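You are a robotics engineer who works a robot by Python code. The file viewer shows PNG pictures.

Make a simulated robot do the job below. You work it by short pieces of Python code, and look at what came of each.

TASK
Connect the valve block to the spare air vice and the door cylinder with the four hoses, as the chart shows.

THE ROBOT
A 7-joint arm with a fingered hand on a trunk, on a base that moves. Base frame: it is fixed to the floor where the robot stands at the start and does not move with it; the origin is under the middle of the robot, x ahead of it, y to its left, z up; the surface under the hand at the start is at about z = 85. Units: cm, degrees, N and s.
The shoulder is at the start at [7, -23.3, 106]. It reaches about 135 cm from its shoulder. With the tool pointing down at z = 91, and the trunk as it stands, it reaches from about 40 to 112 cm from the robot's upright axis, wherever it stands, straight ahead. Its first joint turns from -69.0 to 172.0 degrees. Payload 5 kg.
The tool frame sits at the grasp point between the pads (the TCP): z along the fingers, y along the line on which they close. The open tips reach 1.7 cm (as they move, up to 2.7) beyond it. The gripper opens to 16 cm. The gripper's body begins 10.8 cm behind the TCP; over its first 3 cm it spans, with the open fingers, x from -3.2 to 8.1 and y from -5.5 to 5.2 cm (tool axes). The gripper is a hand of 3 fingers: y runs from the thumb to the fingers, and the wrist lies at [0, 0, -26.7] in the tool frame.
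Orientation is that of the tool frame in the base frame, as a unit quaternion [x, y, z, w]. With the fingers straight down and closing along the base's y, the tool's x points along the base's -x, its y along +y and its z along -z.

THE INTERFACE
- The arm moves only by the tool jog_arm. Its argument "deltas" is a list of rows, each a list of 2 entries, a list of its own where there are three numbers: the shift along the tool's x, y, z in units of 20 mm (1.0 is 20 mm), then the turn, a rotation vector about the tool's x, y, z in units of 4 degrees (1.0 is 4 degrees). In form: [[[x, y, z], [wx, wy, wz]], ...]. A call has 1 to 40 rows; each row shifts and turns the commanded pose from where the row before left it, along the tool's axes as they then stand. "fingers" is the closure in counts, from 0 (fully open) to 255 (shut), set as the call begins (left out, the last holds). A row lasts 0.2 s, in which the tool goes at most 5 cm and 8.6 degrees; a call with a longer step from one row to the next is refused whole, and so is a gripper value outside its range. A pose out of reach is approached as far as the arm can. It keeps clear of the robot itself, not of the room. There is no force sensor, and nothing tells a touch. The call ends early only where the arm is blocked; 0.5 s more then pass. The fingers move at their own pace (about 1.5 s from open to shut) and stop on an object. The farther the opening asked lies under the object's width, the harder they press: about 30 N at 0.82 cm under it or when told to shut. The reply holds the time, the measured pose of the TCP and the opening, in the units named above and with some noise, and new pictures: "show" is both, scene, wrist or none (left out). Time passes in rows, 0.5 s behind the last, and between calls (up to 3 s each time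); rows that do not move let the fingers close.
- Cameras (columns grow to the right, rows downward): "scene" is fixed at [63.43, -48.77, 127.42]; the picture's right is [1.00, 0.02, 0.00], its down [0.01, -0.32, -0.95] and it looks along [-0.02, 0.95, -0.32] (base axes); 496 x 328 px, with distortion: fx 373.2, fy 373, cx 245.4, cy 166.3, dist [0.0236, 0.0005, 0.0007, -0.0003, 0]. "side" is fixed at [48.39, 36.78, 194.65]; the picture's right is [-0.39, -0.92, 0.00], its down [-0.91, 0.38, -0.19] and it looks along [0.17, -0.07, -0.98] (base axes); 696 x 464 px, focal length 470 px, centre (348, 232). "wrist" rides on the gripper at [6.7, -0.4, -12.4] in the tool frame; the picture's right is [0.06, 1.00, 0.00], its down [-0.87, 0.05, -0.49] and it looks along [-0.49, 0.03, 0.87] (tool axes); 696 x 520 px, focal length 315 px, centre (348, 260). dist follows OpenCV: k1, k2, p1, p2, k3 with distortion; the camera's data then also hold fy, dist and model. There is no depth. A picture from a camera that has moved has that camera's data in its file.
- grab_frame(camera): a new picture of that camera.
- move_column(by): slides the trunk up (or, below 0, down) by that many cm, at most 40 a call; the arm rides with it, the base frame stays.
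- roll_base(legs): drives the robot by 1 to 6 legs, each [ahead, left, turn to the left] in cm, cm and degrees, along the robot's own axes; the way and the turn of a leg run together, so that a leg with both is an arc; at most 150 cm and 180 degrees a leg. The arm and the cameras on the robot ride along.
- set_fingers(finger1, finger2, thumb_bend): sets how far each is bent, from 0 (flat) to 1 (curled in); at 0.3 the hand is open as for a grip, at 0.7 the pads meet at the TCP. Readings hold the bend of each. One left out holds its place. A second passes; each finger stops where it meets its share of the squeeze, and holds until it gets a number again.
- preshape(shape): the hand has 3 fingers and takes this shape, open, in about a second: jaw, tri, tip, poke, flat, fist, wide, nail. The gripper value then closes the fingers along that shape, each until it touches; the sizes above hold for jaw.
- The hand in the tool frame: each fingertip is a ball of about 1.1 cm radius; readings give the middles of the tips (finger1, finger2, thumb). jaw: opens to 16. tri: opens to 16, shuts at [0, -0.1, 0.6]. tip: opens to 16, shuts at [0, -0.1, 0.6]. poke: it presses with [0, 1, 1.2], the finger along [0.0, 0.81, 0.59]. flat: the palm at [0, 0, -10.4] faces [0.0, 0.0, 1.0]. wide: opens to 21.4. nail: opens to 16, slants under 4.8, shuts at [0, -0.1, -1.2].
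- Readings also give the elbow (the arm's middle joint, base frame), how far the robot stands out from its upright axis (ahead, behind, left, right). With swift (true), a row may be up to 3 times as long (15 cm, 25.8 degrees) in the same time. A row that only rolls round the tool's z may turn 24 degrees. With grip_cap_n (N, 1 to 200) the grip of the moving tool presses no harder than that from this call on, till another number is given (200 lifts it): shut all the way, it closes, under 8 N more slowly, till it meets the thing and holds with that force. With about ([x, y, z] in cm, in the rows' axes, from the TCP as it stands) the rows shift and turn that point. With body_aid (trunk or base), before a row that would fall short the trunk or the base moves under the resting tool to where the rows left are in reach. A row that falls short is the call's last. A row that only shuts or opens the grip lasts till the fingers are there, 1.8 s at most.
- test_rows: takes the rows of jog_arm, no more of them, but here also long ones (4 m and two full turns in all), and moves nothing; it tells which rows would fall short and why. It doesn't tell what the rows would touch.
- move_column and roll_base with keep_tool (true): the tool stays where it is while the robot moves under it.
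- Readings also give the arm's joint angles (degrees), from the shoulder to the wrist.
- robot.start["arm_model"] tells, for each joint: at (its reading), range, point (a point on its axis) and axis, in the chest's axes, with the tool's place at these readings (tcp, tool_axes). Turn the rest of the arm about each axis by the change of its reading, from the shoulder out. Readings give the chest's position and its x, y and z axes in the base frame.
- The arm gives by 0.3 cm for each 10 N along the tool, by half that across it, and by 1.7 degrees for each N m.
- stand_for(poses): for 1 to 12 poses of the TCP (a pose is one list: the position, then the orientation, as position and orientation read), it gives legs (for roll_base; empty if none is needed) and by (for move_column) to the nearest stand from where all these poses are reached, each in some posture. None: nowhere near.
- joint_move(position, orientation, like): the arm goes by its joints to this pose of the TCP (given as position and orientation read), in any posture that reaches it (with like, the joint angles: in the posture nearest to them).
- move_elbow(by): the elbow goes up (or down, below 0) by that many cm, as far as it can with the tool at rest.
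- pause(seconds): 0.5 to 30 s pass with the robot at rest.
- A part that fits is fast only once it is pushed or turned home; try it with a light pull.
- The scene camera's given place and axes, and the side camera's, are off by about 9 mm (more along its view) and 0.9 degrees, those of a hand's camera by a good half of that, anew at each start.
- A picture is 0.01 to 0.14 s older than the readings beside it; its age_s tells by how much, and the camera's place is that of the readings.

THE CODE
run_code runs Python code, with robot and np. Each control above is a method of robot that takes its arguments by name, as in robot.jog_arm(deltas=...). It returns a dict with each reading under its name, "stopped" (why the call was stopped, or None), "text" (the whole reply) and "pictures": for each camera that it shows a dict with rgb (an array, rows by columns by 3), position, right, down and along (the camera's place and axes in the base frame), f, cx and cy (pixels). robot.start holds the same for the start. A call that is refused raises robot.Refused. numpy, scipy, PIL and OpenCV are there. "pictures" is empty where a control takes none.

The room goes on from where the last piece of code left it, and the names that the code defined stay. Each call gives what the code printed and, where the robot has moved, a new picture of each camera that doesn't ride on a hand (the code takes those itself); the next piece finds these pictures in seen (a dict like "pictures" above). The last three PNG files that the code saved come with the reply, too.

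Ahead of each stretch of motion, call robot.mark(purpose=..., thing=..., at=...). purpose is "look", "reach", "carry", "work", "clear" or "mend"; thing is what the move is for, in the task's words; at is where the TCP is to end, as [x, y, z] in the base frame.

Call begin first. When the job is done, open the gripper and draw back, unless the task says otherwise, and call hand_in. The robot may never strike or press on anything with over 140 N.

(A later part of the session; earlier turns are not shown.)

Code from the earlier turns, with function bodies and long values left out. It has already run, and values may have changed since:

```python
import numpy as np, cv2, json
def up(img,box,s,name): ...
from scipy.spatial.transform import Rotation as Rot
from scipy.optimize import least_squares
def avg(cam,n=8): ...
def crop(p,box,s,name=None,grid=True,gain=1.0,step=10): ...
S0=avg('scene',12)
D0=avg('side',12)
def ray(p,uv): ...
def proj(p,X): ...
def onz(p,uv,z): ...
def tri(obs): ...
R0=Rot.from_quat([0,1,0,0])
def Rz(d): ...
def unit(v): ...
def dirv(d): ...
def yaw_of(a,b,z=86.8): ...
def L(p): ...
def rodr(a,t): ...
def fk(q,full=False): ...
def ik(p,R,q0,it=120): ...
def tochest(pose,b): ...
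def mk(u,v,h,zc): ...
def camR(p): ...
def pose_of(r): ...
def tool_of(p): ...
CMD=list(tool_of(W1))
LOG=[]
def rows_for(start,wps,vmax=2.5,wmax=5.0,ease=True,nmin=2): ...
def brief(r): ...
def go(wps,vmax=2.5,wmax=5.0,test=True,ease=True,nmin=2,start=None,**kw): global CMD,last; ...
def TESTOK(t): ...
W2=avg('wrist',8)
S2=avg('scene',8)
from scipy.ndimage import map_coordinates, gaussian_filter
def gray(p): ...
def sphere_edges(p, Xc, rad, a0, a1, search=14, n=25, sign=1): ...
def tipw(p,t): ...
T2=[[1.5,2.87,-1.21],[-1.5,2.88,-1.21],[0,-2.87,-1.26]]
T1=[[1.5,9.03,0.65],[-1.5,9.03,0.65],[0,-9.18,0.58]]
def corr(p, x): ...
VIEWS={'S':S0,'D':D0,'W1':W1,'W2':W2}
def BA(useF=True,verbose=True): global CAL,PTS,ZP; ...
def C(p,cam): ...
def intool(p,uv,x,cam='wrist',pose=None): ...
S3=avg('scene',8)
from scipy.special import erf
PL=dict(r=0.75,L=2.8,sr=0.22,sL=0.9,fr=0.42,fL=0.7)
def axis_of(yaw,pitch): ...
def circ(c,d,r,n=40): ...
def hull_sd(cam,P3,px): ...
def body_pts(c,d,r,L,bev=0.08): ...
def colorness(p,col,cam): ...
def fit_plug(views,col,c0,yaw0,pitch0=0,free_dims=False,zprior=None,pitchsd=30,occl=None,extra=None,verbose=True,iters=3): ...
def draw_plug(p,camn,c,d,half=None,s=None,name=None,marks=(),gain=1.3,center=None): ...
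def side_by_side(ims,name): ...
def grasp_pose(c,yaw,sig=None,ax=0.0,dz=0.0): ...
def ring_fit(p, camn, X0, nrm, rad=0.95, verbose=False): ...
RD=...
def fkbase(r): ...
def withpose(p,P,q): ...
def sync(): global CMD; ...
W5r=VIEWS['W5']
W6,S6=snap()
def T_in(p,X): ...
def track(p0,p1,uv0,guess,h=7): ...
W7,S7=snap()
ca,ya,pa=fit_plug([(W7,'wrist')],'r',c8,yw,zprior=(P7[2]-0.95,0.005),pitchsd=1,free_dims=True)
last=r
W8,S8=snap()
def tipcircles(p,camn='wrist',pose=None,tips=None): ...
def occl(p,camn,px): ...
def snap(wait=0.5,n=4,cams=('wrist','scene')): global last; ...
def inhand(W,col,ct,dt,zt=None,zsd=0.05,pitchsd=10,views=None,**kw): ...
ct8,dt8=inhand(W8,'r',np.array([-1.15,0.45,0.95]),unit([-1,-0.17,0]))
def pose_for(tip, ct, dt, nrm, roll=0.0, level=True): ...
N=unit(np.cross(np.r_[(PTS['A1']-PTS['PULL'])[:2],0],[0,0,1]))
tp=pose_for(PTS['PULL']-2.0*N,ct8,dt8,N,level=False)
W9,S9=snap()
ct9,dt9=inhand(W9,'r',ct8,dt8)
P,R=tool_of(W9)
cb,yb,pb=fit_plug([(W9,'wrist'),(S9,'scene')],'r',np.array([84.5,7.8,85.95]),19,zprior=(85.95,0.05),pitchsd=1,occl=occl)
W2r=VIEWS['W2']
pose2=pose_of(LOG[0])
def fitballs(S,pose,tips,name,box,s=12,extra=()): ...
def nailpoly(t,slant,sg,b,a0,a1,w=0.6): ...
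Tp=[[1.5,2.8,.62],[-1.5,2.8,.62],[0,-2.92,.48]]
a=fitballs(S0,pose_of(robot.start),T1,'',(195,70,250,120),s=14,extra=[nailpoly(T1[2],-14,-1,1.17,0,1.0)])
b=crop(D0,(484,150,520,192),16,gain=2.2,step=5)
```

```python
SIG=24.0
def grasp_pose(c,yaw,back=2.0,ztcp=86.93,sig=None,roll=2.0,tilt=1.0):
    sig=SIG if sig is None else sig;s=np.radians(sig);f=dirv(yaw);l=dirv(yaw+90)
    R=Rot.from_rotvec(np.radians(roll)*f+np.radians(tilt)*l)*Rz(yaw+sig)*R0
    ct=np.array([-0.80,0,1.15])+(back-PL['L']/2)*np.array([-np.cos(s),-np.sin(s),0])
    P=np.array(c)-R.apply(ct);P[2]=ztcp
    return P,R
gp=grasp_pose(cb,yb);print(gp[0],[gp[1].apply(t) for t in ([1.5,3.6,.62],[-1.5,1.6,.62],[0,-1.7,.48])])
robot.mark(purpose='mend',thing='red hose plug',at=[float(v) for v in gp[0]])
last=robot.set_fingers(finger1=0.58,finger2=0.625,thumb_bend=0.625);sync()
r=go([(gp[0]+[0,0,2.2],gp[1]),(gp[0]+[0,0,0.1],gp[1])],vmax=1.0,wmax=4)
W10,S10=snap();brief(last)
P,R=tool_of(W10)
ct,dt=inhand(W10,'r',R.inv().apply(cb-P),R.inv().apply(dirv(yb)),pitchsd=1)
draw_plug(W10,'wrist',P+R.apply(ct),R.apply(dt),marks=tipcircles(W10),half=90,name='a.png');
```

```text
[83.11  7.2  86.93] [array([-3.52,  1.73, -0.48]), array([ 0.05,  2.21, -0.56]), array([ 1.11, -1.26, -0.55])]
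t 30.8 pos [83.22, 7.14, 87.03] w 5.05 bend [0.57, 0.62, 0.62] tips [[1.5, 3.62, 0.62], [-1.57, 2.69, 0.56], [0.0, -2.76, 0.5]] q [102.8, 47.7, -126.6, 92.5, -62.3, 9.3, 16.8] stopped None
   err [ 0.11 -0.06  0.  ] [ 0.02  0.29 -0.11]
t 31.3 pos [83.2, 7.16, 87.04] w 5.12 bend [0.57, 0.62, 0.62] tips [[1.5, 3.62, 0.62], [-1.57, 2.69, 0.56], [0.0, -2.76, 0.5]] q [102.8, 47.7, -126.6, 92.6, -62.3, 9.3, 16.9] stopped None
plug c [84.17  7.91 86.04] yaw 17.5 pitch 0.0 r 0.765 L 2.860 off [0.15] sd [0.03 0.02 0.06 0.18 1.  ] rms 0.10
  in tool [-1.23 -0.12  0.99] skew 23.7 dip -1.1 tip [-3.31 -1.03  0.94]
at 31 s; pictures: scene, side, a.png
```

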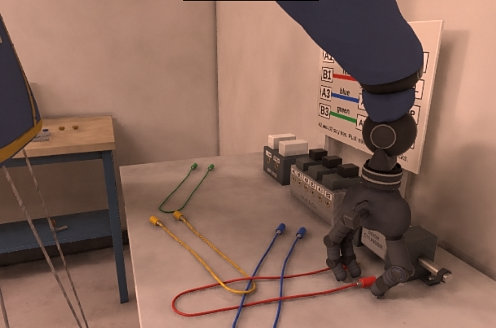

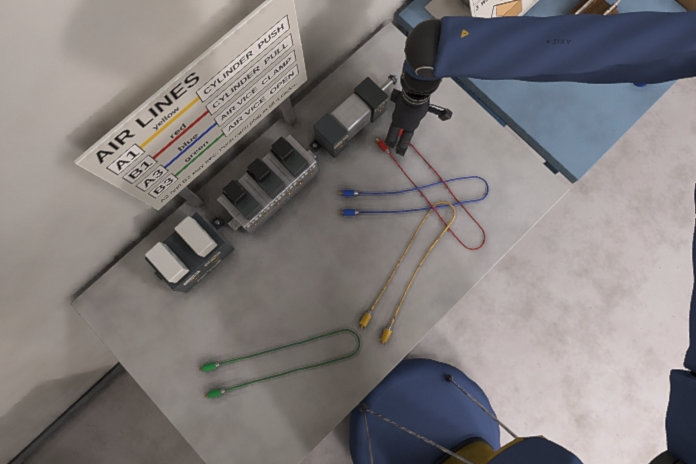

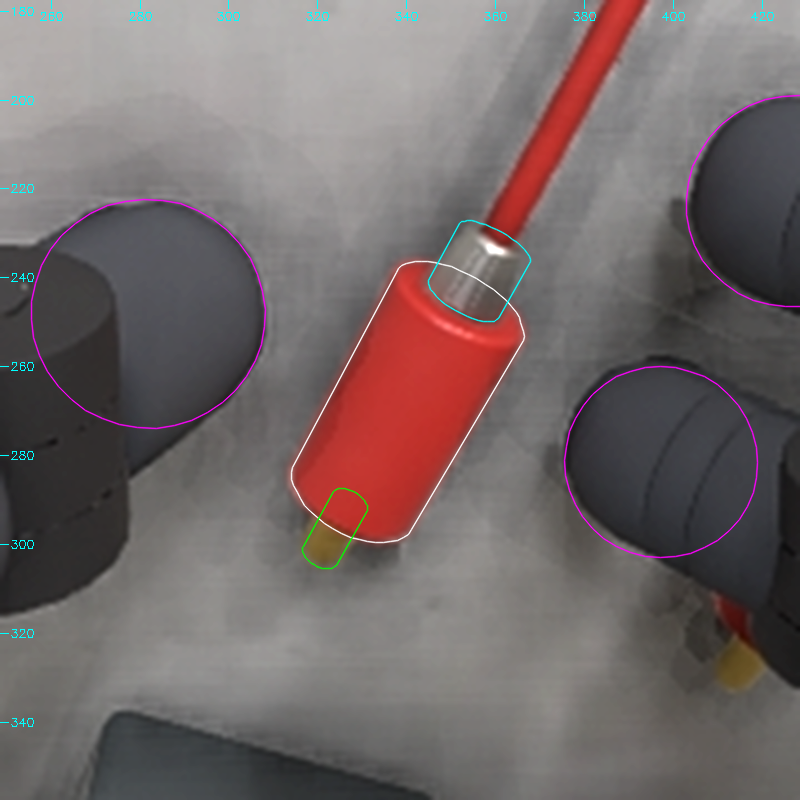

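```python
last=robot.set_fingers(finger2=0.66,thumb_bend=0.665);brief(last)
r=go([(CMD[0]+[0,0,-0.12]-0.1*dirv(yb),CMD[1])],nmin=1)
last=robot.set_fingers(finger2=0.73,thumb_bend=0.70);brief(last)
W11,S11=snap();brief(last)
P,R=tool_of(W11)
ct,dt=inhand(W11,'r',ct,dt,pitchsd=5)
draw_plug(W11,'wrist',P+R.apply(ct),R.apply(dt),marks=tipcircles(W11),half=90,name='a.png');
cc=proj(S11,CMD[0]); crop(S11,(cc[0]-50,cc[1]-50,cc[0]+50,cc[1]+30),10,'b.png',gain=1.6)
```

```text
t 32.2 pos [83.2, 7.14, 87.02] w 3.87 bend [0.57, 0.66, 0.68] tips [[1.5, 3.62, 0.62], [-1.47, 1.9, 0.55], [0.01, -1.51, 0.5]] q [102.8, 47.7, -126.6, 92.6, -62.2, 9.3, 16.9] stopped None
t 32.7 pos [83.04, 7.04, 87.04] w 3.86 bend [0.57, 0.66, 0.68] tips [[1.5, 3.62, 0.62], [-1.47, 1.9, 0.55], [0.01, -1.51, 0.5]] q [102.8, 47.8, -126.5, 92.8, -62.2, 9.0, 17.0] stopped None
   err [ 0.02 -0.13  0.13] [-0.05  0.14 -0.11]
t 34.1 pos [83.08, 7.01, 86.81] w 3.72 bend [0.57, 0.7, 0.68] tips [[1.5, 3.62, 0.62], [-1.47, 1.32, 0.42], [0.01, -1.3, 0.35]] q [102.7, 47.8, -126.5, 92.7, -62.2, 9.2, 16.9] stopped None
t 34.6 pos [83.08, 7.0, 86.82] w 3.72 bend [0.57, 0.7, 0.68] tips [[1.5, 3.62, 0.62], [-1.47, 1.32, 0.42], [0.01, -1.3, 0.35]] q [102.7, 47.8, -126.5, 92.7, -62.2, 9.2, 16.9] stopped None
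plug c [84.28  7.58 85.99] yaw 8.5 pitch 1.5 r 0.765 L 2.860 off [0.21] sd [0.04 0.05 0.12 1.38 3.32] rms 0.10
  in tool [-1.29 -0.39  0.8 ] skew 32.7 dip -3.1 tip [-3.2  -1.62  0.68]
at 35 s; pictures: scene, side, a.png, b.png
```

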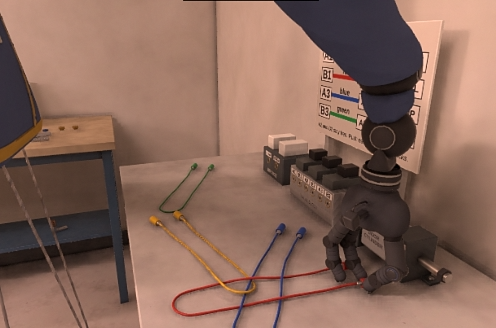

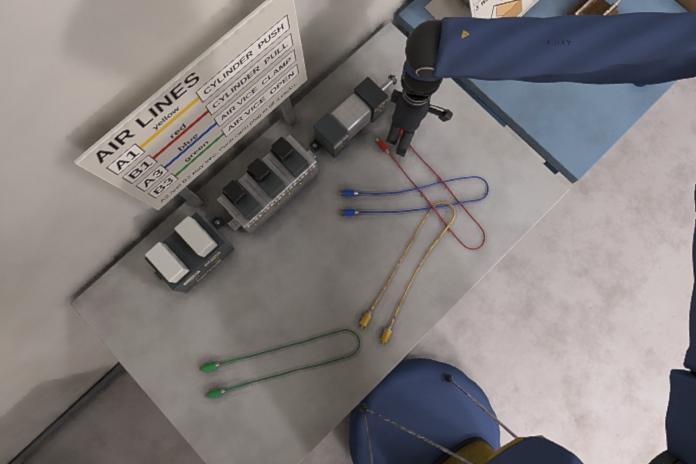

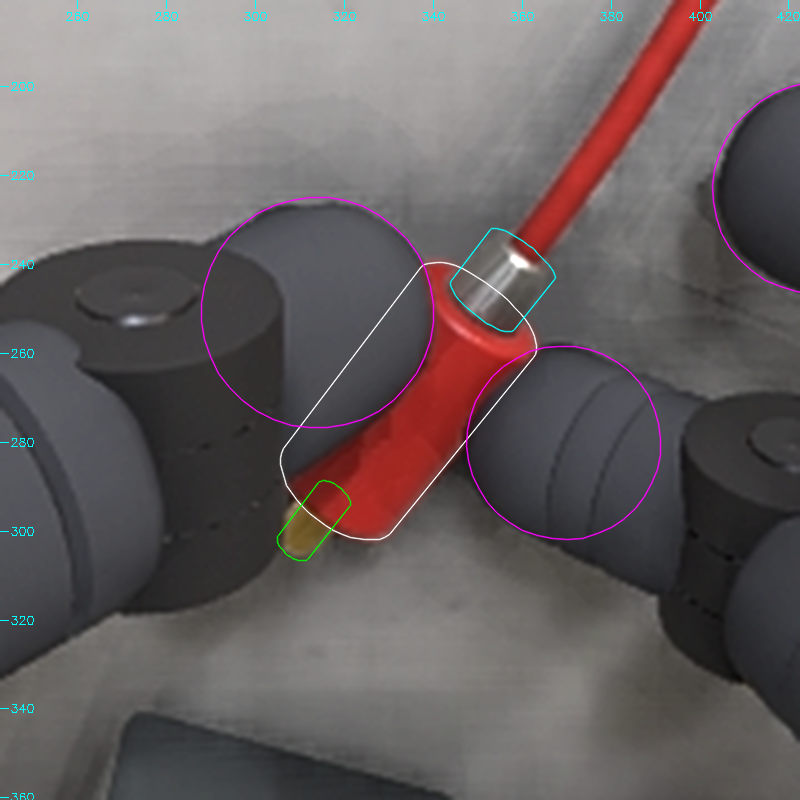

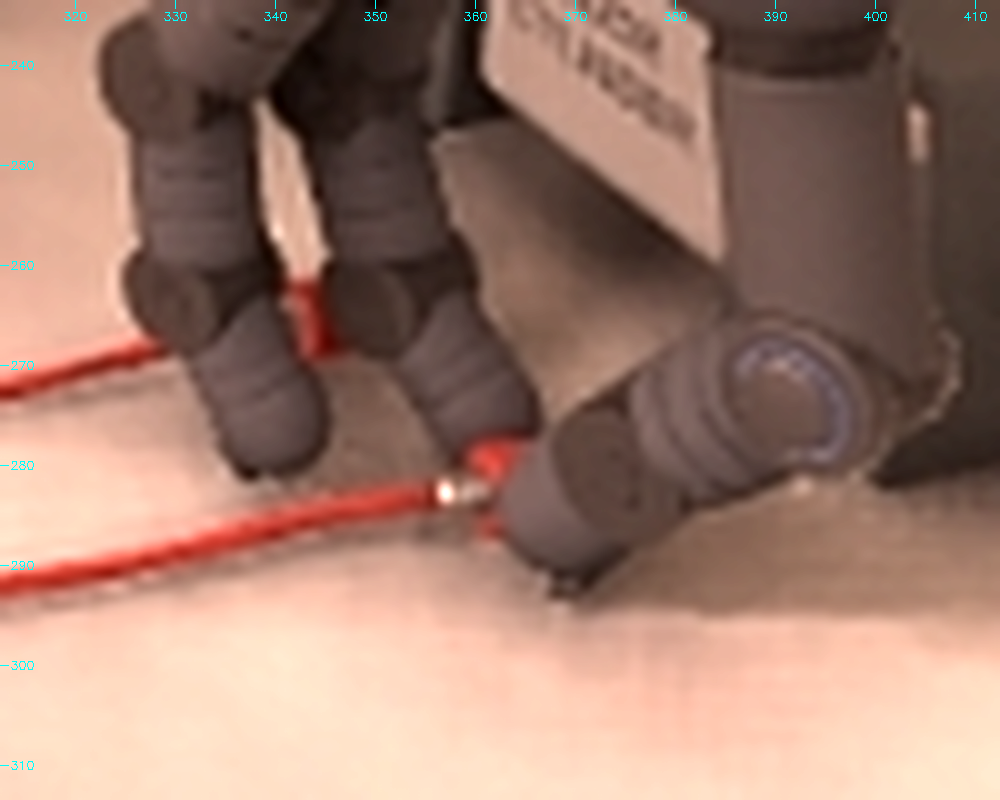

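```python
robot.mark(purpose='carry',thing='red hose plug to CYLINDER PULL',at=[86.5,9.5,91.2])
r=go([(CMD[0]+[0,0,2.2],CMD[1])],vmax=0.8,ease=False)
W12,S12=snap();brief(last)
P,R=tool_of(W12)
ct,dt=inhand(W12,'r',ct,dt,pitchsd=10)
draw_plug(W12,'wrist',P+R.apply(ct),R.apply(dt),marks=tipcircles(W12),half=90,name='a.png');
draw_plug(S12,'scene',P+R.apply(ct),R.apply(dt),marks=tipcircles(S12,'scene',S12['pose']),half=36,name='b.png',gain=1.7);
```

```text
t 35.6 pos [82.84, 7.15, 88.95] w 3.71 bend [0.57, 0.7, 0.68] tips [[1.5, 3.62, 0.62], [-1.47, 1.32, 0.42], [0.01, -1.3, 0.35]] q [104.2, 48.3, -125.9, 93.7, -63.9, 9.7, 17.2] stopped None
   err [-0.18 -0.02 -0.16] [ 0.06  0.18 -0.11]
t 36.1 pos [82.83, 7.14, 88.92] w 3.71 bend [0.57, 0.7, 0.68] tips [[1.5, 3.62, 0.62], [-1.47, 1.32, 0.42], [0.01, -1.3, 0.35]] q [104.2, 48.3, -125.9, 93.7, -63.9, 9.8, 17.2] stopped None
plug c [84.06  7.75 87.99] yaw 7.3 pitch 4.1 r 0.765 L 2.860 off [0.21] sd [0.04 0.04 0.1  1.58 3.93] rms 0.12
  in tool [-1.33 -0.39  0.91] skew 33.8 dip -5.7 tip [-3.22 -1.65  0.68]
at 36 s; pictures: scene, side, a.png, b.png
```

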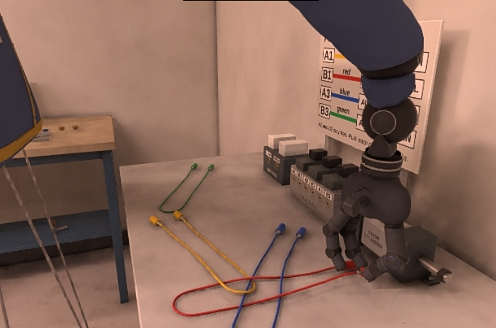

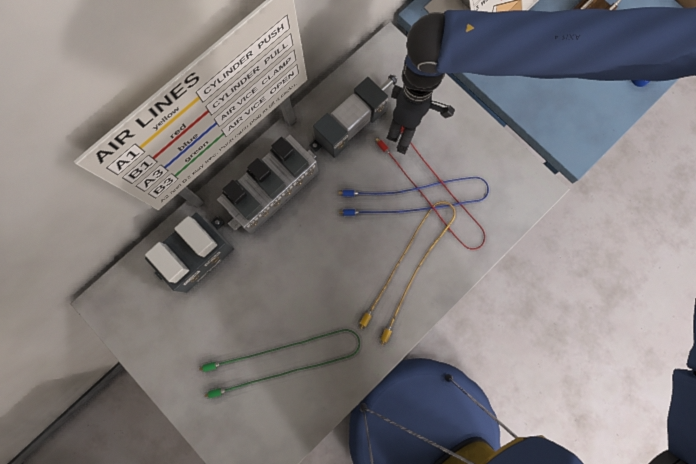

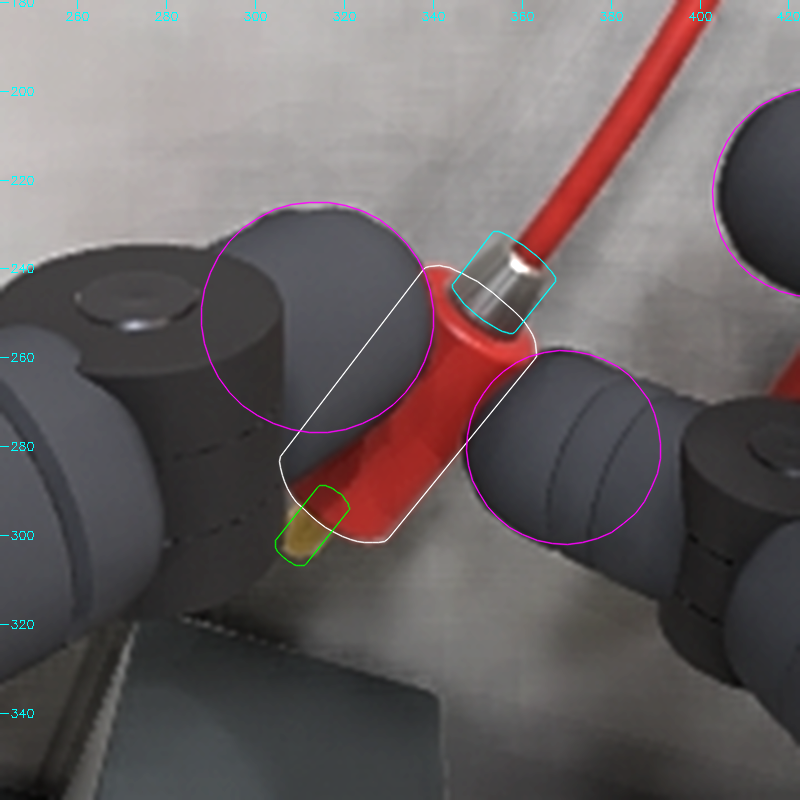

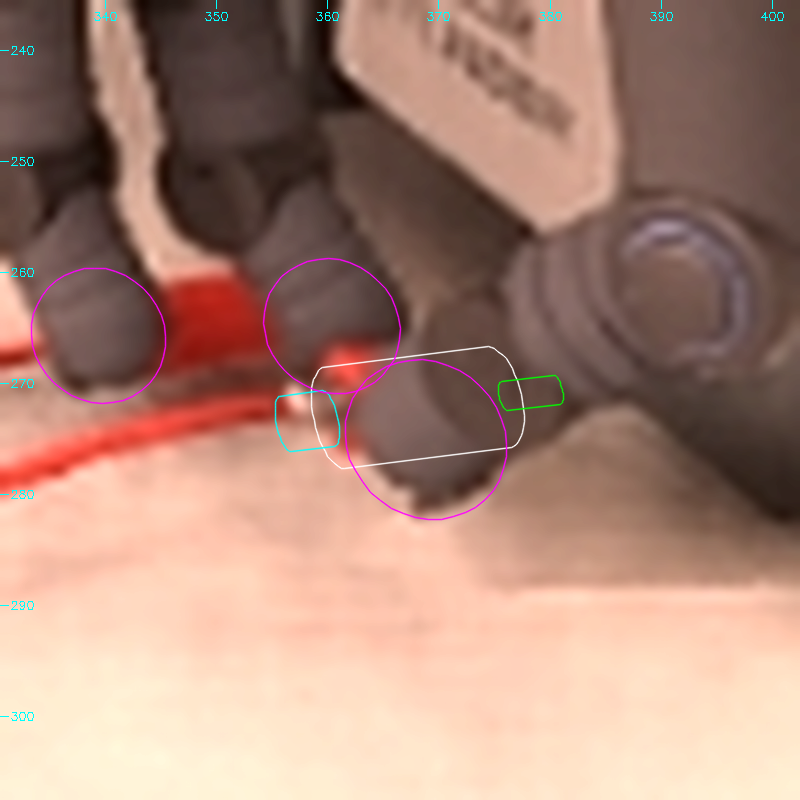

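```python
def ring3d(p,X0,nrm,rad,occ=False,verbose=False,excl=None):
    cam=C(p,'wrist');im=p['rgb'].astype(float);cm=(im[...,0]+im[...,1])/2-im[...,2]
    e1=unit(np.cross([0,0,1],nrm));e2=np.array([0,0,1.]);X=np.array(X0,float);rr=rad
    for it in range(4):
        a=np.linspace(0,2*np.pi,90,endpoint=False);w=0.55 if it==0 else 0.28;s=np.linspace(rr-w,rr+w,45);P=[]
        for t in a:
            dd=np.cos(t)*e1+np.sin(t)*e2;q=proj(cam,X+np.outer(s,dd))
            if q.min()<1 or q[:,0].max()>694 or q[:,1].max()>518: continue
            qq=q[10:-10:6]
            if occ and occl(p,'wrist',qq).any(): continue
            if excl is not None and excl(qq).any(): continue
            v=map_coordinates(cm,[q[:,1],q[:,0]],order=1,mode='nearest')
            b=max(v[:4].mean(),v[-4:].mean());h=v.max()-b;v=np.clip(v-b-0.4*h,0,None)
            if h>14: P.append((v@s/v.sum())*np.array([np.cos(t),np.sin(t)]))
        P=np.array(P)
        sol=least_squares(lambda x:np.r_[(np.linalg.norm(P-x[:2],axis=1)-x[2])/0.02,(x[2]-rad)/0.05],[0,0,rr],loss='cauchy');x=sol.x
        X=X+x[0]*e1+x[1]*e2;rr=x[2]
    Xs=cam['position']+(X-cam['position'])*rad/rr
    if verbose: print('  ring uv',proj(cam,X),'r %.3f n %d mad %.3f'%(rr,len(P),0.02*np.median(np.abs(sol.fun))),'X',Xs)
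    return Xs,X,rr
DAT=[]
for nm,p,c0,y0,grp in [('W3',withpose(*RD['W3']),ca,15.7,0),('W5',W5r,ca,15.7,0),('W6',W6,ca,15.7,0),('W7',W7,ca,15.7,0),('W10',W10,cb,17.4,1)]:
    cc,yy,pp=fit_plug([(p,'wrist')],'r',c0,y0,pitchsd=0.3,verbose=False)
    Xs,X,rr=ring3d(p,PTS['PULL'],N,0.915,verbose=True,occ=(nm=='W10'))
    o=C(p,'wrist')['position'];DAT.append((nm,cc-o,Xs-o,o,grp));print(nm,cc,'port-plug',Xs-cc,'along N %.2f'%((Xs-cc)@N))
print('BA',PTS['PULL']-PTS['r2'],(PTS['PULL']-PTS['r2'])@N)
```

```text
ring uv [343.98 336.86] r 0.926 n 90 mad 0.002 X [89.17 10.45 90.45]
W3 [84.49  6.86 85.72] port-plug [4.68 3.59 4.73] along N 5.65
  ring uv [350.87 362.55] r 0.931 n 90 mad 0.004 X [89.22 10.49 90.4 ]
W5 [84.45  6.9  85.88] port-plug [4.77 3.59 4.51] along N 5.73
  ring uv [352.7  423.56] r 0.943 n 90 mad 0.003 X [89.08 10.35 90.28]
W6 [84.26  6.75 85.95] port-plug [4.82 3.61 4.32] along N 5.78
  ring uv [353.37 427.64] r 0.939 n 90 mad 0.002 X [89.15 10.36 90.26]
W7 [84.32  6.75 85.96] port-plug [4.83 3.62 4.31] along N 5.80
  ring uv [307.38 421.31] r 0.934 n 90 mad 0.002 X [89.18 10.53 90.36]
W10 [84.17  7.91 86.04] port-plug [5.01 2.62 4.32] along N 5.61
BA [5.05 3.79 4.1 ] 6.064710121945233
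at 36 s; pictures: none, as the robot has not moved
```

```python
RING=0.935
def brass(p):
    im=p['rgb'].astype(float);return np.minimum(im[...,0],im[...,1]*1.25)-im[...,2]
def spig_pts(c,d,sr,sL,L):
    return np.vstack([circ(c+d*L/2,d,sr,24),circ(c+d*(L/2+sL-0.08),d,sr,24),circ(c+d*(L/2+sL),d,sr-0.07,24)])
def fit_full(W,col,ct,dt,zt=None,zsd=0.07,dip=None,dipsd=3,free=False,use_occl=True,verbose=True):
    # plug pose in the tool frame from one wrist picture: body outline and spigot
    P,R=tool_of(W);cam=C(W,'wrist')
    def cd(x): 
        s,dp=np.radians(x[3:5]);return P+R.apply(x[:3]),R.apply([-np.cos(s)*np.cos(dp),-np.sin(s)*np.cos(dp),np.sin(dp)])
    x=np.r_[ct,np.degrees(np.arctan2(-dt[1],-dt[0])),np.degrees(np.arcsin(dt[2])),PL['sr'],PL['sL'],0.2]
    dip=x[4] if dip is None else dip
    cm=colorness(W,col,'wrist');br=brass(W);L=PL['L']
    for it in range(4):
        c,d=cd(x);B=body_pts(c,d,PL['r'],L);Sp=spig_pts(c,d,x[5],x[6],L);q=proj(cam,np.vstack([B,Sp]));m=[12,6,4,4][it]
        x0,y0=np.floor(q.min(0)-m-1).astype(int);x1,y1=np.ceil(q.max(0)+m+1).astype(int)
        yy,xx=np.mgrid[max(y0,0):min(y1,519)+1,max(x0,0):min(x1,695)+1];px=np.c_[xx.ravel(),yy.ravel()].astype(float)
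        sd=hull_sd(cam,B,px);ss=hull_sd(cam,Sp,px);free_=~occl(W,'wrist',px) if use_occl else np.ones(len(px),bool)
        fer=np.vstack([circ(c-d*L/2,d,PL['fr']+.03),circ(c-d*(L/2+PL['fL']+0.8),d,PL['fr']-.1)])
        ok=(np.abs(sd)<m)&(hull_sd(cam,fer,px)>1.5)&free_
        if col=='y' or col=='r': ok&=~((ss<2)&(sd>-2.5))
        v=cm[yy,xx].ravel();hi=np.percentile(v[(sd<0)&free_],70);lo=np.median(v[(sd>2)&free_]);v=np.clip((v-lo)/(0.7*(hi-lo)),0,1)
        ok2=(ss<m*0.8)&(sd>2.0)&free_
        b=br[yy,xx].ravel();
        if it>0 and (ok2&(ss<0)).sum()>10:
            bh=np.percentile(b[ok2&(ss<0)],75);bl=np.median(b[ok2&(ss>1.5)]);b=np.clip((b-bl)/(0.8*max(bh-bl,8)),0,1)
        else: ok2[:]=False
        def res(x):
            c,d=cd(x);w=2.5 if it==0 else 1.3
            o=[(0.5-0.5*erf((hull_sd(cam,body_pts(c,d,PL['r'],L),px[ok])-x[7])/w)-v[ok])/0.3]
            if ok2.any(): o.append((0.5-0.5*erf(hull_sd(cam,spig_pts(c,d,x[5],x[6],L),px[ok2])/1.5)-b[ok2])/0.25)
            k=0.3 if free else 0.001
            pr=[(x[4]-dip)/dipsd,(x[5]-PL['sr'])/k,(x[6]-PL['sL'])/k,(x[7]-0.2)/0.1]+([(x[2]-zt)/zsd] if zt is not None else [])
            return np.r_[np.concatenate(o),pr]
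        s=least_squares(res,x,x_scale=[.1,.1,.1,3,3,.1,.1,.5],diff_step=None);x=s.x
    sdv=np.sqrt(np.diag(np.linalg.inv(s.jac.T@s.jac)));c,d=cd(x);ct=x[:3].copy();dt=R.inv().apply(d)
    if verbose: print('  in tool',ct,'skew %.1f dip %.1f'%(x[3],x[4]),'tip',ct+dt*(L/2+x[6]),'spig',x[5:7],'sd',sdv[:5],'rms %.2f'%np.sqrt(np.mean(s.fun**2)))
    return ct,dt
for W,cc,yy in [(W7,ca,15.6),(W10,cb,17.4),(W6,ca,15.6)]:
    P,R=tool_of(W);fit_full(W,'r',R.inv().apply(cc-P),R.inv().apply(dirv(yy)),dipsd=0.5,free=True,use_occl=False)
side_by_side([crop(W10,(305,280,345,315),18,gain=1.5,step=5),crop(W12,(295,280,335,315),18,gain=1.5,step=5)],'a.png')
```

```text
in tool [-1.09 -0.04  0.85] skew 13.1 dip 0.3 tip [-3.32 -0.56  0.87] spig [0.25 0.86] sd [0.04 0.   0.06 0.15 0.47] rms 0.11
  in tool [-1.2  -0.12  0.94] skew 23.8 dip -1.1 tip [-3.28 -1.04  0.9 ] spig [0.25 0.85] sd [0.04 0.   0.06 0.18 0.48] rms 0.12
  in tool [-1.06 -0.07  1.04] skew 13.2 dip 0.3 tip [-3.29 -0.59  1.05] spig [0.24 0.86] sd [0.04 0.   0.06 0.15 0.47] rms 0.10
at 36 s; pictures: a.png
```

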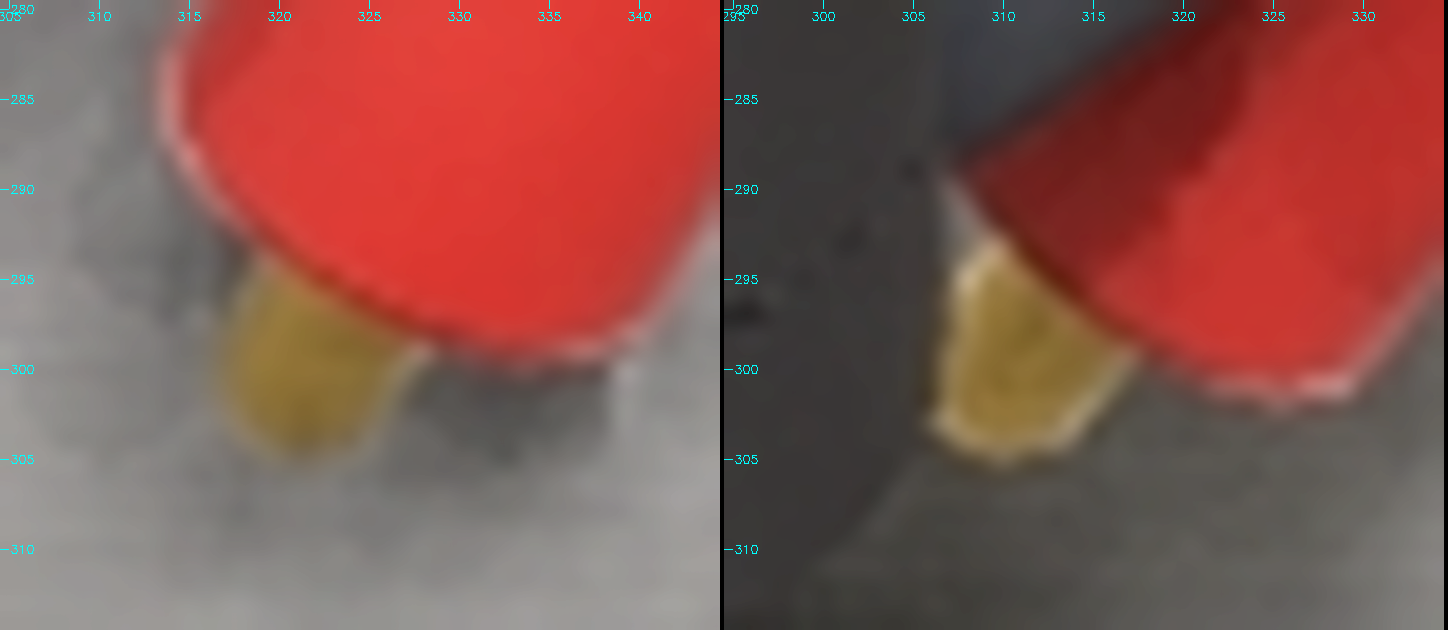

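```python
PL.update(sr=0.245,sL=0.86)
print(intool(W12,(277,247),1.3),intool(W12,(421,281),-0.35),W12['tips'])
def hand_hulls(p,camn):
    P,R=p['pose'] if 'pose' in p else tool_of(p);cam=C(p,camn);H=[];ex=R.apply([1,0,0])
    for i,t in enumerate(p['tips']):
        if camn=='scene' and i<2: continue
        t=np.array(t);th=i==2;sg=-1 if th else 1;t[0]=[1.5,-1.5,0][i]
        dip=t+([0,-1.2,-2.4] if th else [0,1.6,-2.15]);pip=np.array([t[0],sg*(4.45+0.45*abs(t[1])),-5.4])
        r0,r1,hw=(1.17,1.2,1.28) if th else (1.04,1.08,1.15)
        W_=lambda a:P+R.apply(a);ball=lambda a,r:circ(W_(a),unit(W_(a)-cam['position']),r)
        H+=[np.vstack([ball(t,r0),ball(dip,r0)]),np.vstack([circ(W_(dip)+ex*hw,ex,r1),circ(W_(dip)-ex*hw,ex,r1)]),np.vstack([ball(dip,r1),ball(pip,r1+.25)]),np.vstack([ball(pip,r1+.45),ball([t[0],sg*4.0,-10],r1+.4)])]
    return H
def occl(p,camn,px):
    cam=C(p,camn);m=np.zeros(len(px),bool)
    for h in hand_hulls(p,camn): m|=hull_sd(cam,h,px)<(1.5 if camn=='wrist' else 0.7)
    return m
ct,dt=fit_full(W12,'r',ct,dt,dip=-1,dipsd=3)
ct,dt=fit_full(W12,'r',ct,dt,zt=0.8,dip=-1,dipsd=3)
P,R=tool_of(W12)
draw_plug(W12,'wrist',P+R.apply(ct),R.apply(dt),marks=hand_hulls(W12,'wrist'),half=100,name='a.png',gain=1.8);
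```

```text
[ 1.3  -2.45 -1.92] [-0.35  3.29 -1.24] [[ 1.5   3.62  0.62]
 [-1.47  1.32  0.42]
 [ 0.01 -1.3   0.35]]
  in tool [-1.24 -0.39  0.75] skew 32.0 dip -0.2 tip [-3.19 -1.61  0.74] spig [0.24 0.86] sd [0.06 0.01 0.1  0.65 1.5 ] rms 0.14
  in tool [-1.26 -0.39  0.79] skew 32.1 dip -0.6 tip [-3.2  -1.61  0.76] spig [0.24 0.86] sd [0.03 0.01 0.06 0.56 1.16] rms 0.15
at 36 s; pictures: a.png
```

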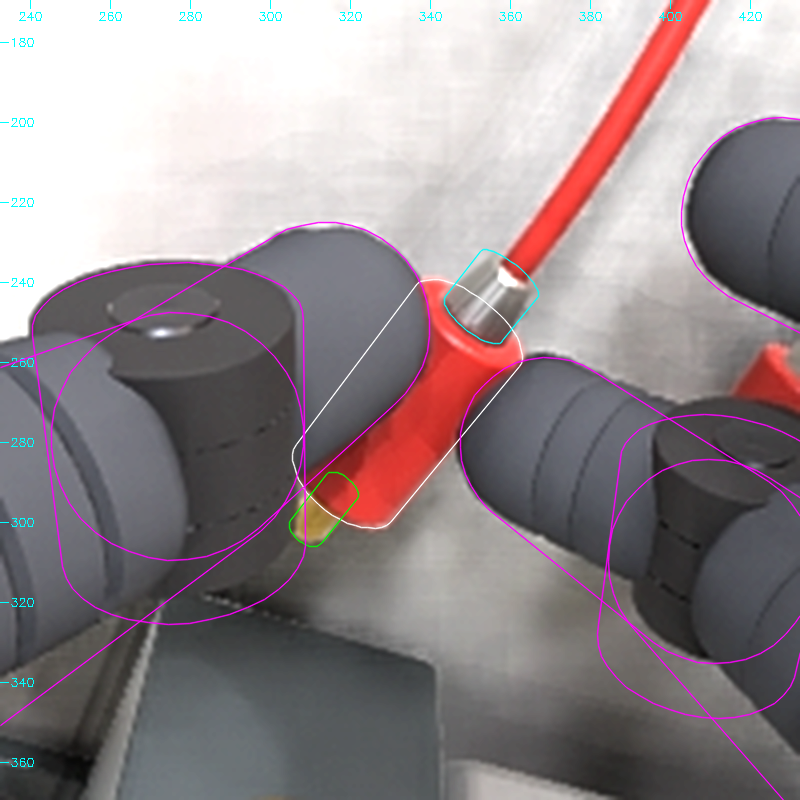

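```python
PORT={'PULL':ring3d(W10,PTS['PULL'],N,RING,occ=True,verbose=True)[0]}
LV=np.array([-N[1],N[0],0])
tp=pose_for(PORT['PULL']-2.2*N-0.5*LV,ct,dt,N,roll=25);print(tp[0],CMD[0])
r=go([tp],vmax=1.0,wmax=4)
W13,S13=snap();brief(last)
ct,dt=fit_full(W13,'r',ct,dt,zt=0.8,dip=-1,dipsd=3)
Xp,_,_=ring3d(W13,PORT['PULL'],N,RING,occ=True,verbose=True)
def tipof(W,ct,dt):
    P,R=tool_of(W);return P+R.apply(ct+dt*(PL['L']/2+PL['sL']))
def rel(v): return np.array([v@N,v@LV,v[2]])
print('port - tip (n,left,up)',rel(Xp-tipof(W13,ct,dt)))
P,R=tool_of(W13)
draw_plug(W13,'wrist',P+R.apply(ct),R.apply(dt),marks=[circ(Xp,N,0.29),circ(Xp,N,RING)],half=100,name='a.png',gain=1.6,center=tipof(W13,ct,dt));
draw_plug(S13,'scene',P+R.apply(ct),R.apply(dt),marks=[circ(Xp,N,RING)],half=40,name='b.png',gain=1.7);
```

```text
ring uv [307.38 421.31] r 0.934 n 90 mad 0.002 X [89.41 10.71 90.17]
[84.18  8.23 91.04] [83.02  7.17 89.11]
t 38.5 pos [84.13, 8.11, 91.09] w 3.65 bend [0.57, 0.7, 0.68] tips [[1.5, 3.62, 0.62], [-1.47, 1.32, 0.42], [0.0, -1.37, 0.13]] q [106.6, 33.0, -133.0, 95.3, -75.8, -4.1, 20.6] stopped None
   err [-0.05 -0.12  0.05] [-0.31  0.08  0.09]
t 39.0 pos [84.13, 8.11, 91.08] w 3.65 bend [0.57, 0.7, 0.68] tips [[1.5, 3.62, 0.62], [-1.47, 1.32, 0.42], [0.0, -1.37, 0.13]] q [106.6, 32.9, -133.0, 95.2, -75.9, -4.0, 20.6] stopped None
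  in tool [-1.27 -0.39  0.83] skew 33.4 dip -2.7 tip [-3.18 -1.65  0.72] spig [0.25 0.86] sd [0.03 0.01 0.05 0.45 1.06] rms 0.24
  ring uv [294.18 335.4 ] r 0.940 n 62 mad 0.003 X [89.4  10.57 90.11]
port - tip (n,left,up) [ 2.24  0.5  -0.15]
at 39 s; pictures: scene, side, a.png, b.png
```

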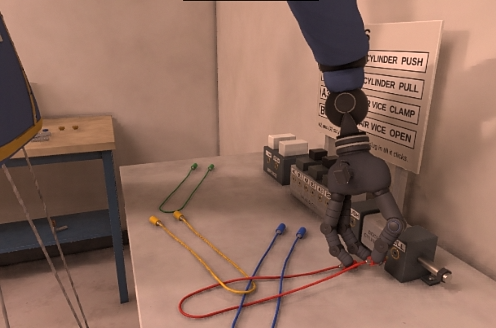

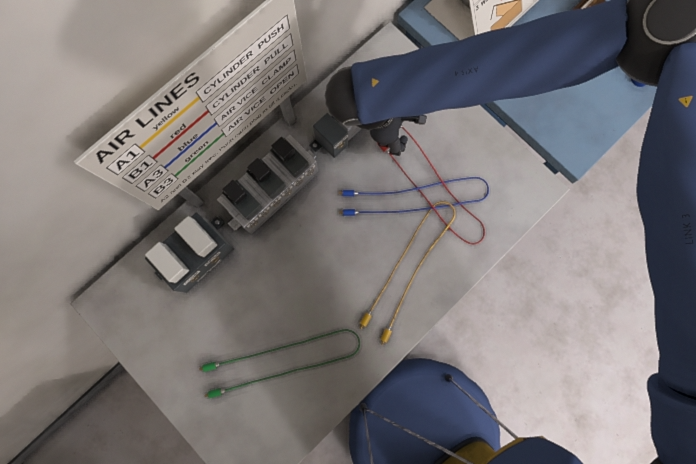

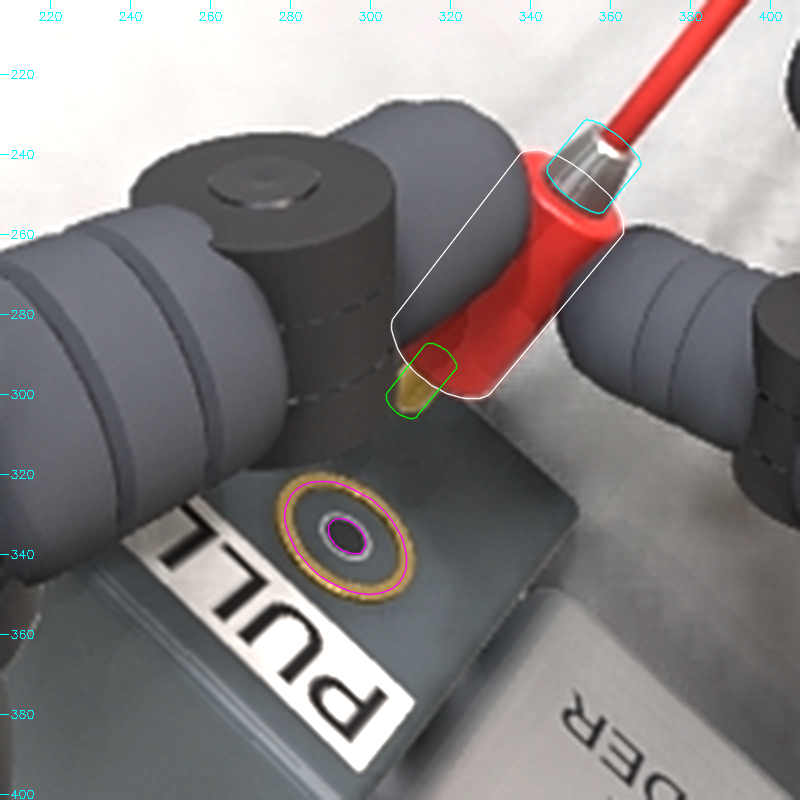

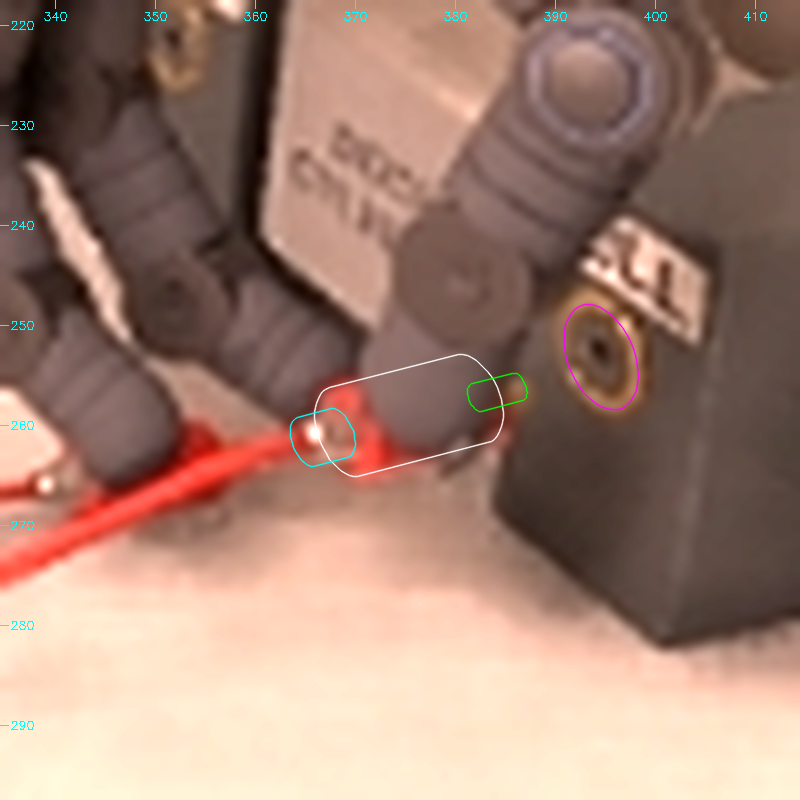

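```python
def unrel(a): return a[0]*N+a[1]*LV+np.array([0,0,a[2]])
e=rel(Xp-tipof(W13,ct,dt))
r=go([(CMD[0]+unrel([e[0]-0.5,e[1],e[2]+0.02]),CMD[1])],vmax=0.6)
W14,S14=snap();brief(last)
ct14,dt14=fit_full(W14,'r',ct,dt,zt=0.8,dip=-1,dipsd=3)
def face_align(Wref,Xref,W,X0,ext=(-2.2,2.2,-1.3,3.0),excl=None,res_=0.06,verbose=True,prior=0.3):
    # place of a port in W from the face's pattern as seen in Wref
    a,b=np.meshgrid(np.arange(ext[0],ext[1],res_),np.arange(ext[2],ext[3],res_));off=a[...,None]*LV+b[...,None]*[0,0,1.]
    def tex(p,X):
        q=proj(C(p,'wrist'),X+off);im=p['rgb'].astype(float)
        g=np.log(15+im@[0.6,0.4,0.0]);return map_coordinates(g,[q[...,1],q[...,0]],order=1,mode='nearest'),q
    def mask(p,q,ex):
        px=q.reshape(-1,2);m=occl(p,'wrist',px)|(px[:,0]<1)|(px[:,0]>694)|(px[:,1]<1)|(px[:,1]>518)
        if ex is not None: m|=ex(px)
        return ~m.reshape(a.shape)
    t0,q0=tex(Wref,Xref);m0=mask(Wref,q0,Wref.get('excl'));X=np.array(X0,float)
    def hp(t,m,s):
        mm=m.astype(float);f=lambda s:gaussian_filter(t*mm,s)/np.maximum(gaussian_filter(mm,s),1e-3);return f(s)-f(7)
    for s in (3.5,2,1,1):
        t,q=tex(W,X);m=m0&mask(W,q,excl);m=cv2.erode(m.astype(np.uint8),np.ones((3,3)))>0;h0=hp(t0,m,s)[m]
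        def res(x): return np.r_[(hp(tex(W,x[:3])[0],m,s)[m]*x[3]-h0)/0.15,(x[:3]-X0)/prior]
        sol=least_squares(res,np.r_[X,1.0],loss='soft_l1',x_scale=0.1,diff_step=1e-5);X=sol.x[:3]
    if verbose: print('  face X',X,'n',m.sum(),'corr %.2f'%np.corrcoef(hp(tex(W,X)[0],m,1)[m],h0)[0,1])
    return X
def plug_excl(W,ct,dt,pad=2.5):
    P,R=tool_of(W);c=P+R.apply(ct);d=R.apply(dt);cam=C(W,'wrist')
    B=body_pts(c,d,PL['r'],PL['L']);Sp=spig_pts(c,d,PL['sr'],PL['sL'],PL['L'])
    return lambda px:(hull_sd(cam,B,px)<pad)|(hull_sd(cam,Sp,px)<pad)
W13['excl']=plug_excl(W13,ct,dt)
X13=face_align(W10,PORT['PULL'],W13,Xp,excl=W13['excl']);print('W13 via face',rel(X13-tipof(W13,ct,dt)))
X14=face_align(W13,Xp,W14,Xp,excl=plug_excl(W14,ct,dt));print('W14 via face',rel(X14-tipof(W14,ct,dt)))
P,R=tool_of(W14)
draw_plug(W14,'wrist',P+R.apply(ct),R.apply(dt),marks=[circ(X14,N,0.29),circ(X14,N,RING)],half=50,name='a.png',gain=1.8,center=tipof(W14,ct,dt));
side_by_side([draw_plug(S14,'scene',P+R.apply(ct),R.apply(dt),marks=[circ(X14,N,RING)],half=20,gain=1.7,center=X14),crop(S14,(374,232,414,272),20,gain=2)],'b.png')
```

```text
t 40.5 pos [85.74, 9.3, 90.73] w 3.65 bend [0.57, 0.7, 0.68] tips [[1.5, 3.62, 0.62], [-1.47, 1.32, 0.42], [0.0, -1.37, 0.13]] q [105.7, 31.5, -132.6, 92.4, -75.8, -3.2, 19.4] stopped None
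   err [ 0.1  -0.01 -0.18] [-0.22  0.11 -0.02]
t 41.0 pos [85.77, 9.34, 90.75] w 3.65 bend [0.57, 0.7, 0.68] tips [[1.5, 3.62, 0.62], [-1.47, 1.32, 0.42], [0.0, -1.37, 0.13]] q [105.7, 31.4, -132.5, 92.3, -75.8, -3.2, 19.4] stopped None
  in tool [-1.26 -0.38  0.83] skew 32.0 dip -2.7 tip [-3.2  -1.59  0.72] spig [0.25 0.86] sd [0.03 0.01 0.05 0.41 0.93] rms 0.69
  face X [89.37 10.57 90.14] n 3613 corr 0.98
W13 via face [ 2.22  0.51 -0.12]
  face X [89.51 10.66 89.99] n 2198 corr 0.98
W14 via face [ 0.41 -0.03  0.07]
at 41 s; pictures: scene, side, a.png, b.png
```

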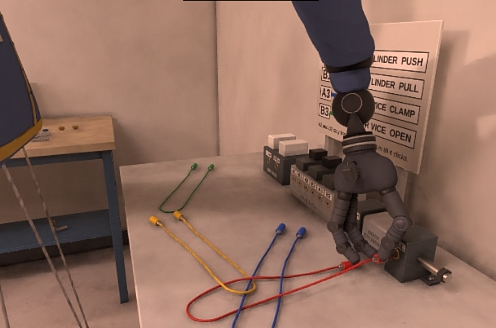

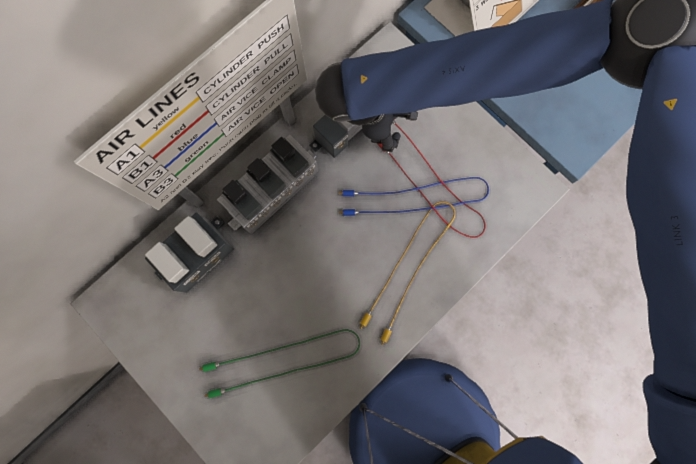

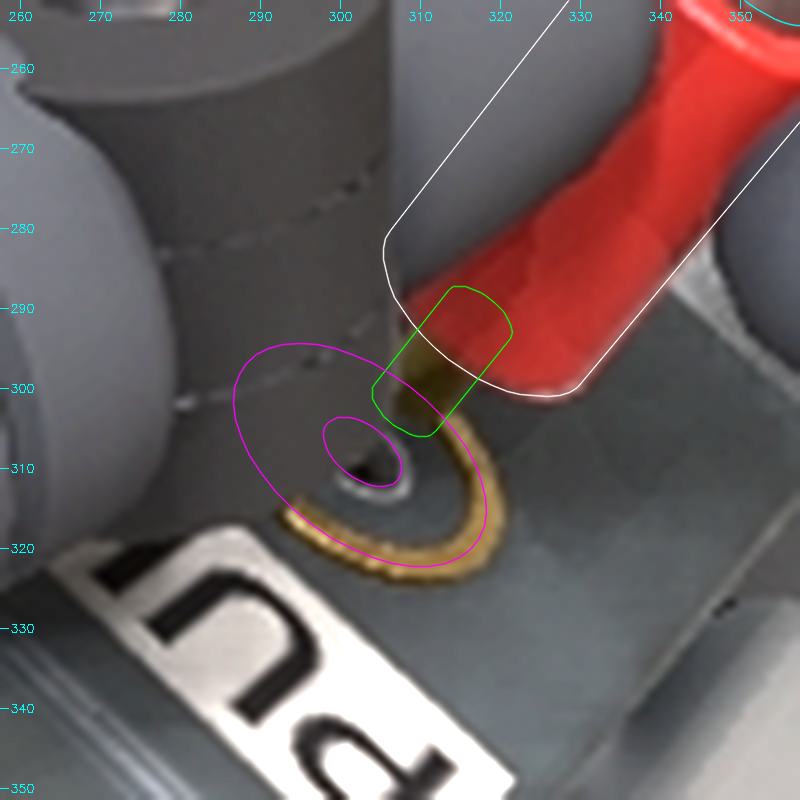

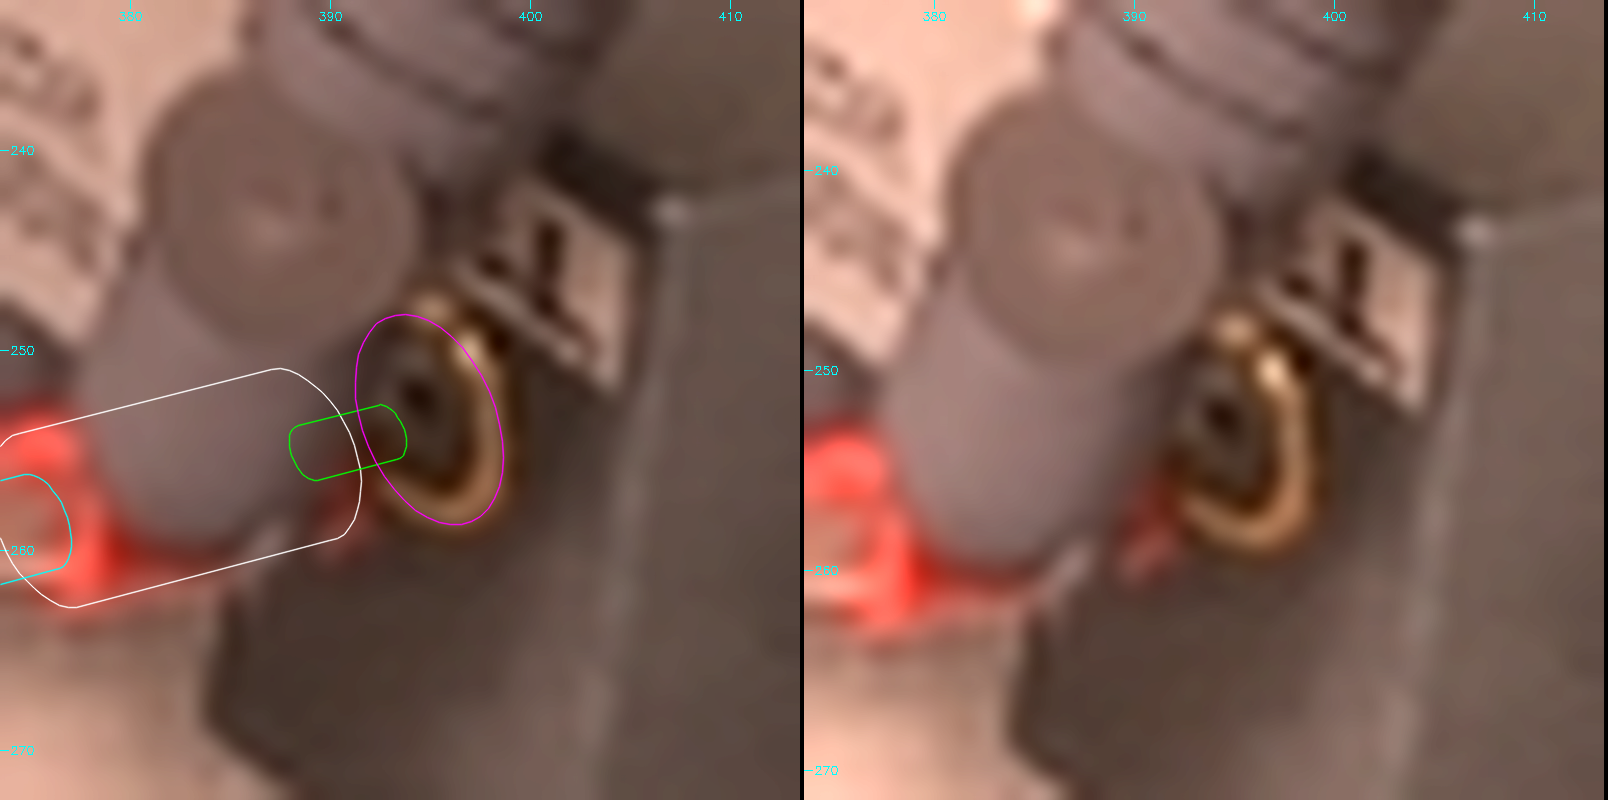

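```python
robot.mark(purpose='work',thing='red hose plug into CYLINDER PULL',at=[float(v) for v in CMD[0]+1.3*N])
r=go([(CMD[0]+unrel([0.2,-0.02,0.05]),CMD[1]),(CMD[0]+unrel([1.3,-0.02,0.05]),CMD[1])],vmax=0.3,ease=False)
W15,S15=snap();brief(last)
ct15,dt15=fit_full(W15,'r',ct,dt,zt=0.8,dip=-1,dipsd=3)
X15=face_align(W13,Xp,W15,X14,excl=plug_excl(W15,ct,dt));print('port - tip (grasp unchanged)',rel(X15-tipof(W15,ct,dt)),' refit',rel(X15-tipof(W15,ct15,dt15)))
P,R=tool_of(W15)
draw_plug(W15,'wrist',P+R.apply(ct),R.apply(dt),marks=[circ(X15,N,0.29),circ(X15,N,RING)],half=70,name='a.png',gain=1.8);
side_by_side([crop(S15,(364,222,424,282),14,gain=2),crop(S14,(364,222,424,282),14,gain=2)],'b.png')
```

```text
t 42.2 pos [86.64, 9.54, 90.85] w 3.45 bend [0.57, 0.69, 0.68] tips [[1.5, 3.62, 0.62], [-1.48, 1.47, 0.55], [-0.02, -1.04, 0.11]] q [105.3, 30.8, -132.4, 90.4, -75.9, -2.5, 18.2] stopped None
   err [-0.22 -0.21 -0.11] [-0.32  0.31 -0.07]
t 42.7 pos [86.66, 9.55, 90.84] w 3.42 bend [0.57, 0.69, 0.68] tips [[1.5, 3.62, 0.62], [-1.48, 1.47, 0.55], [-0.02, -1.04, 0.11]] q [105.3, 30.8, -132.4, 90.4, -75.9, -2.5, 18.1] stopped None
  in tool [-1.13 -0.2   0.79] skew 34.1 dip -7.8 tip [-3.01 -1.47  0.48] spig [0.24 0.86] sd [0.03 0.01 0.05 0.81 2.16] rms 0.34
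  face X [89.56 10.7  89.9 ] n 1818 corr 0.97
port - tip (grasp unchanged) [-0.43  0.11 -0.1 ]  refit [-0.2  -0.05 -0.3 ]
at 43 s; pictures: scene, side, a.png, b.png
```

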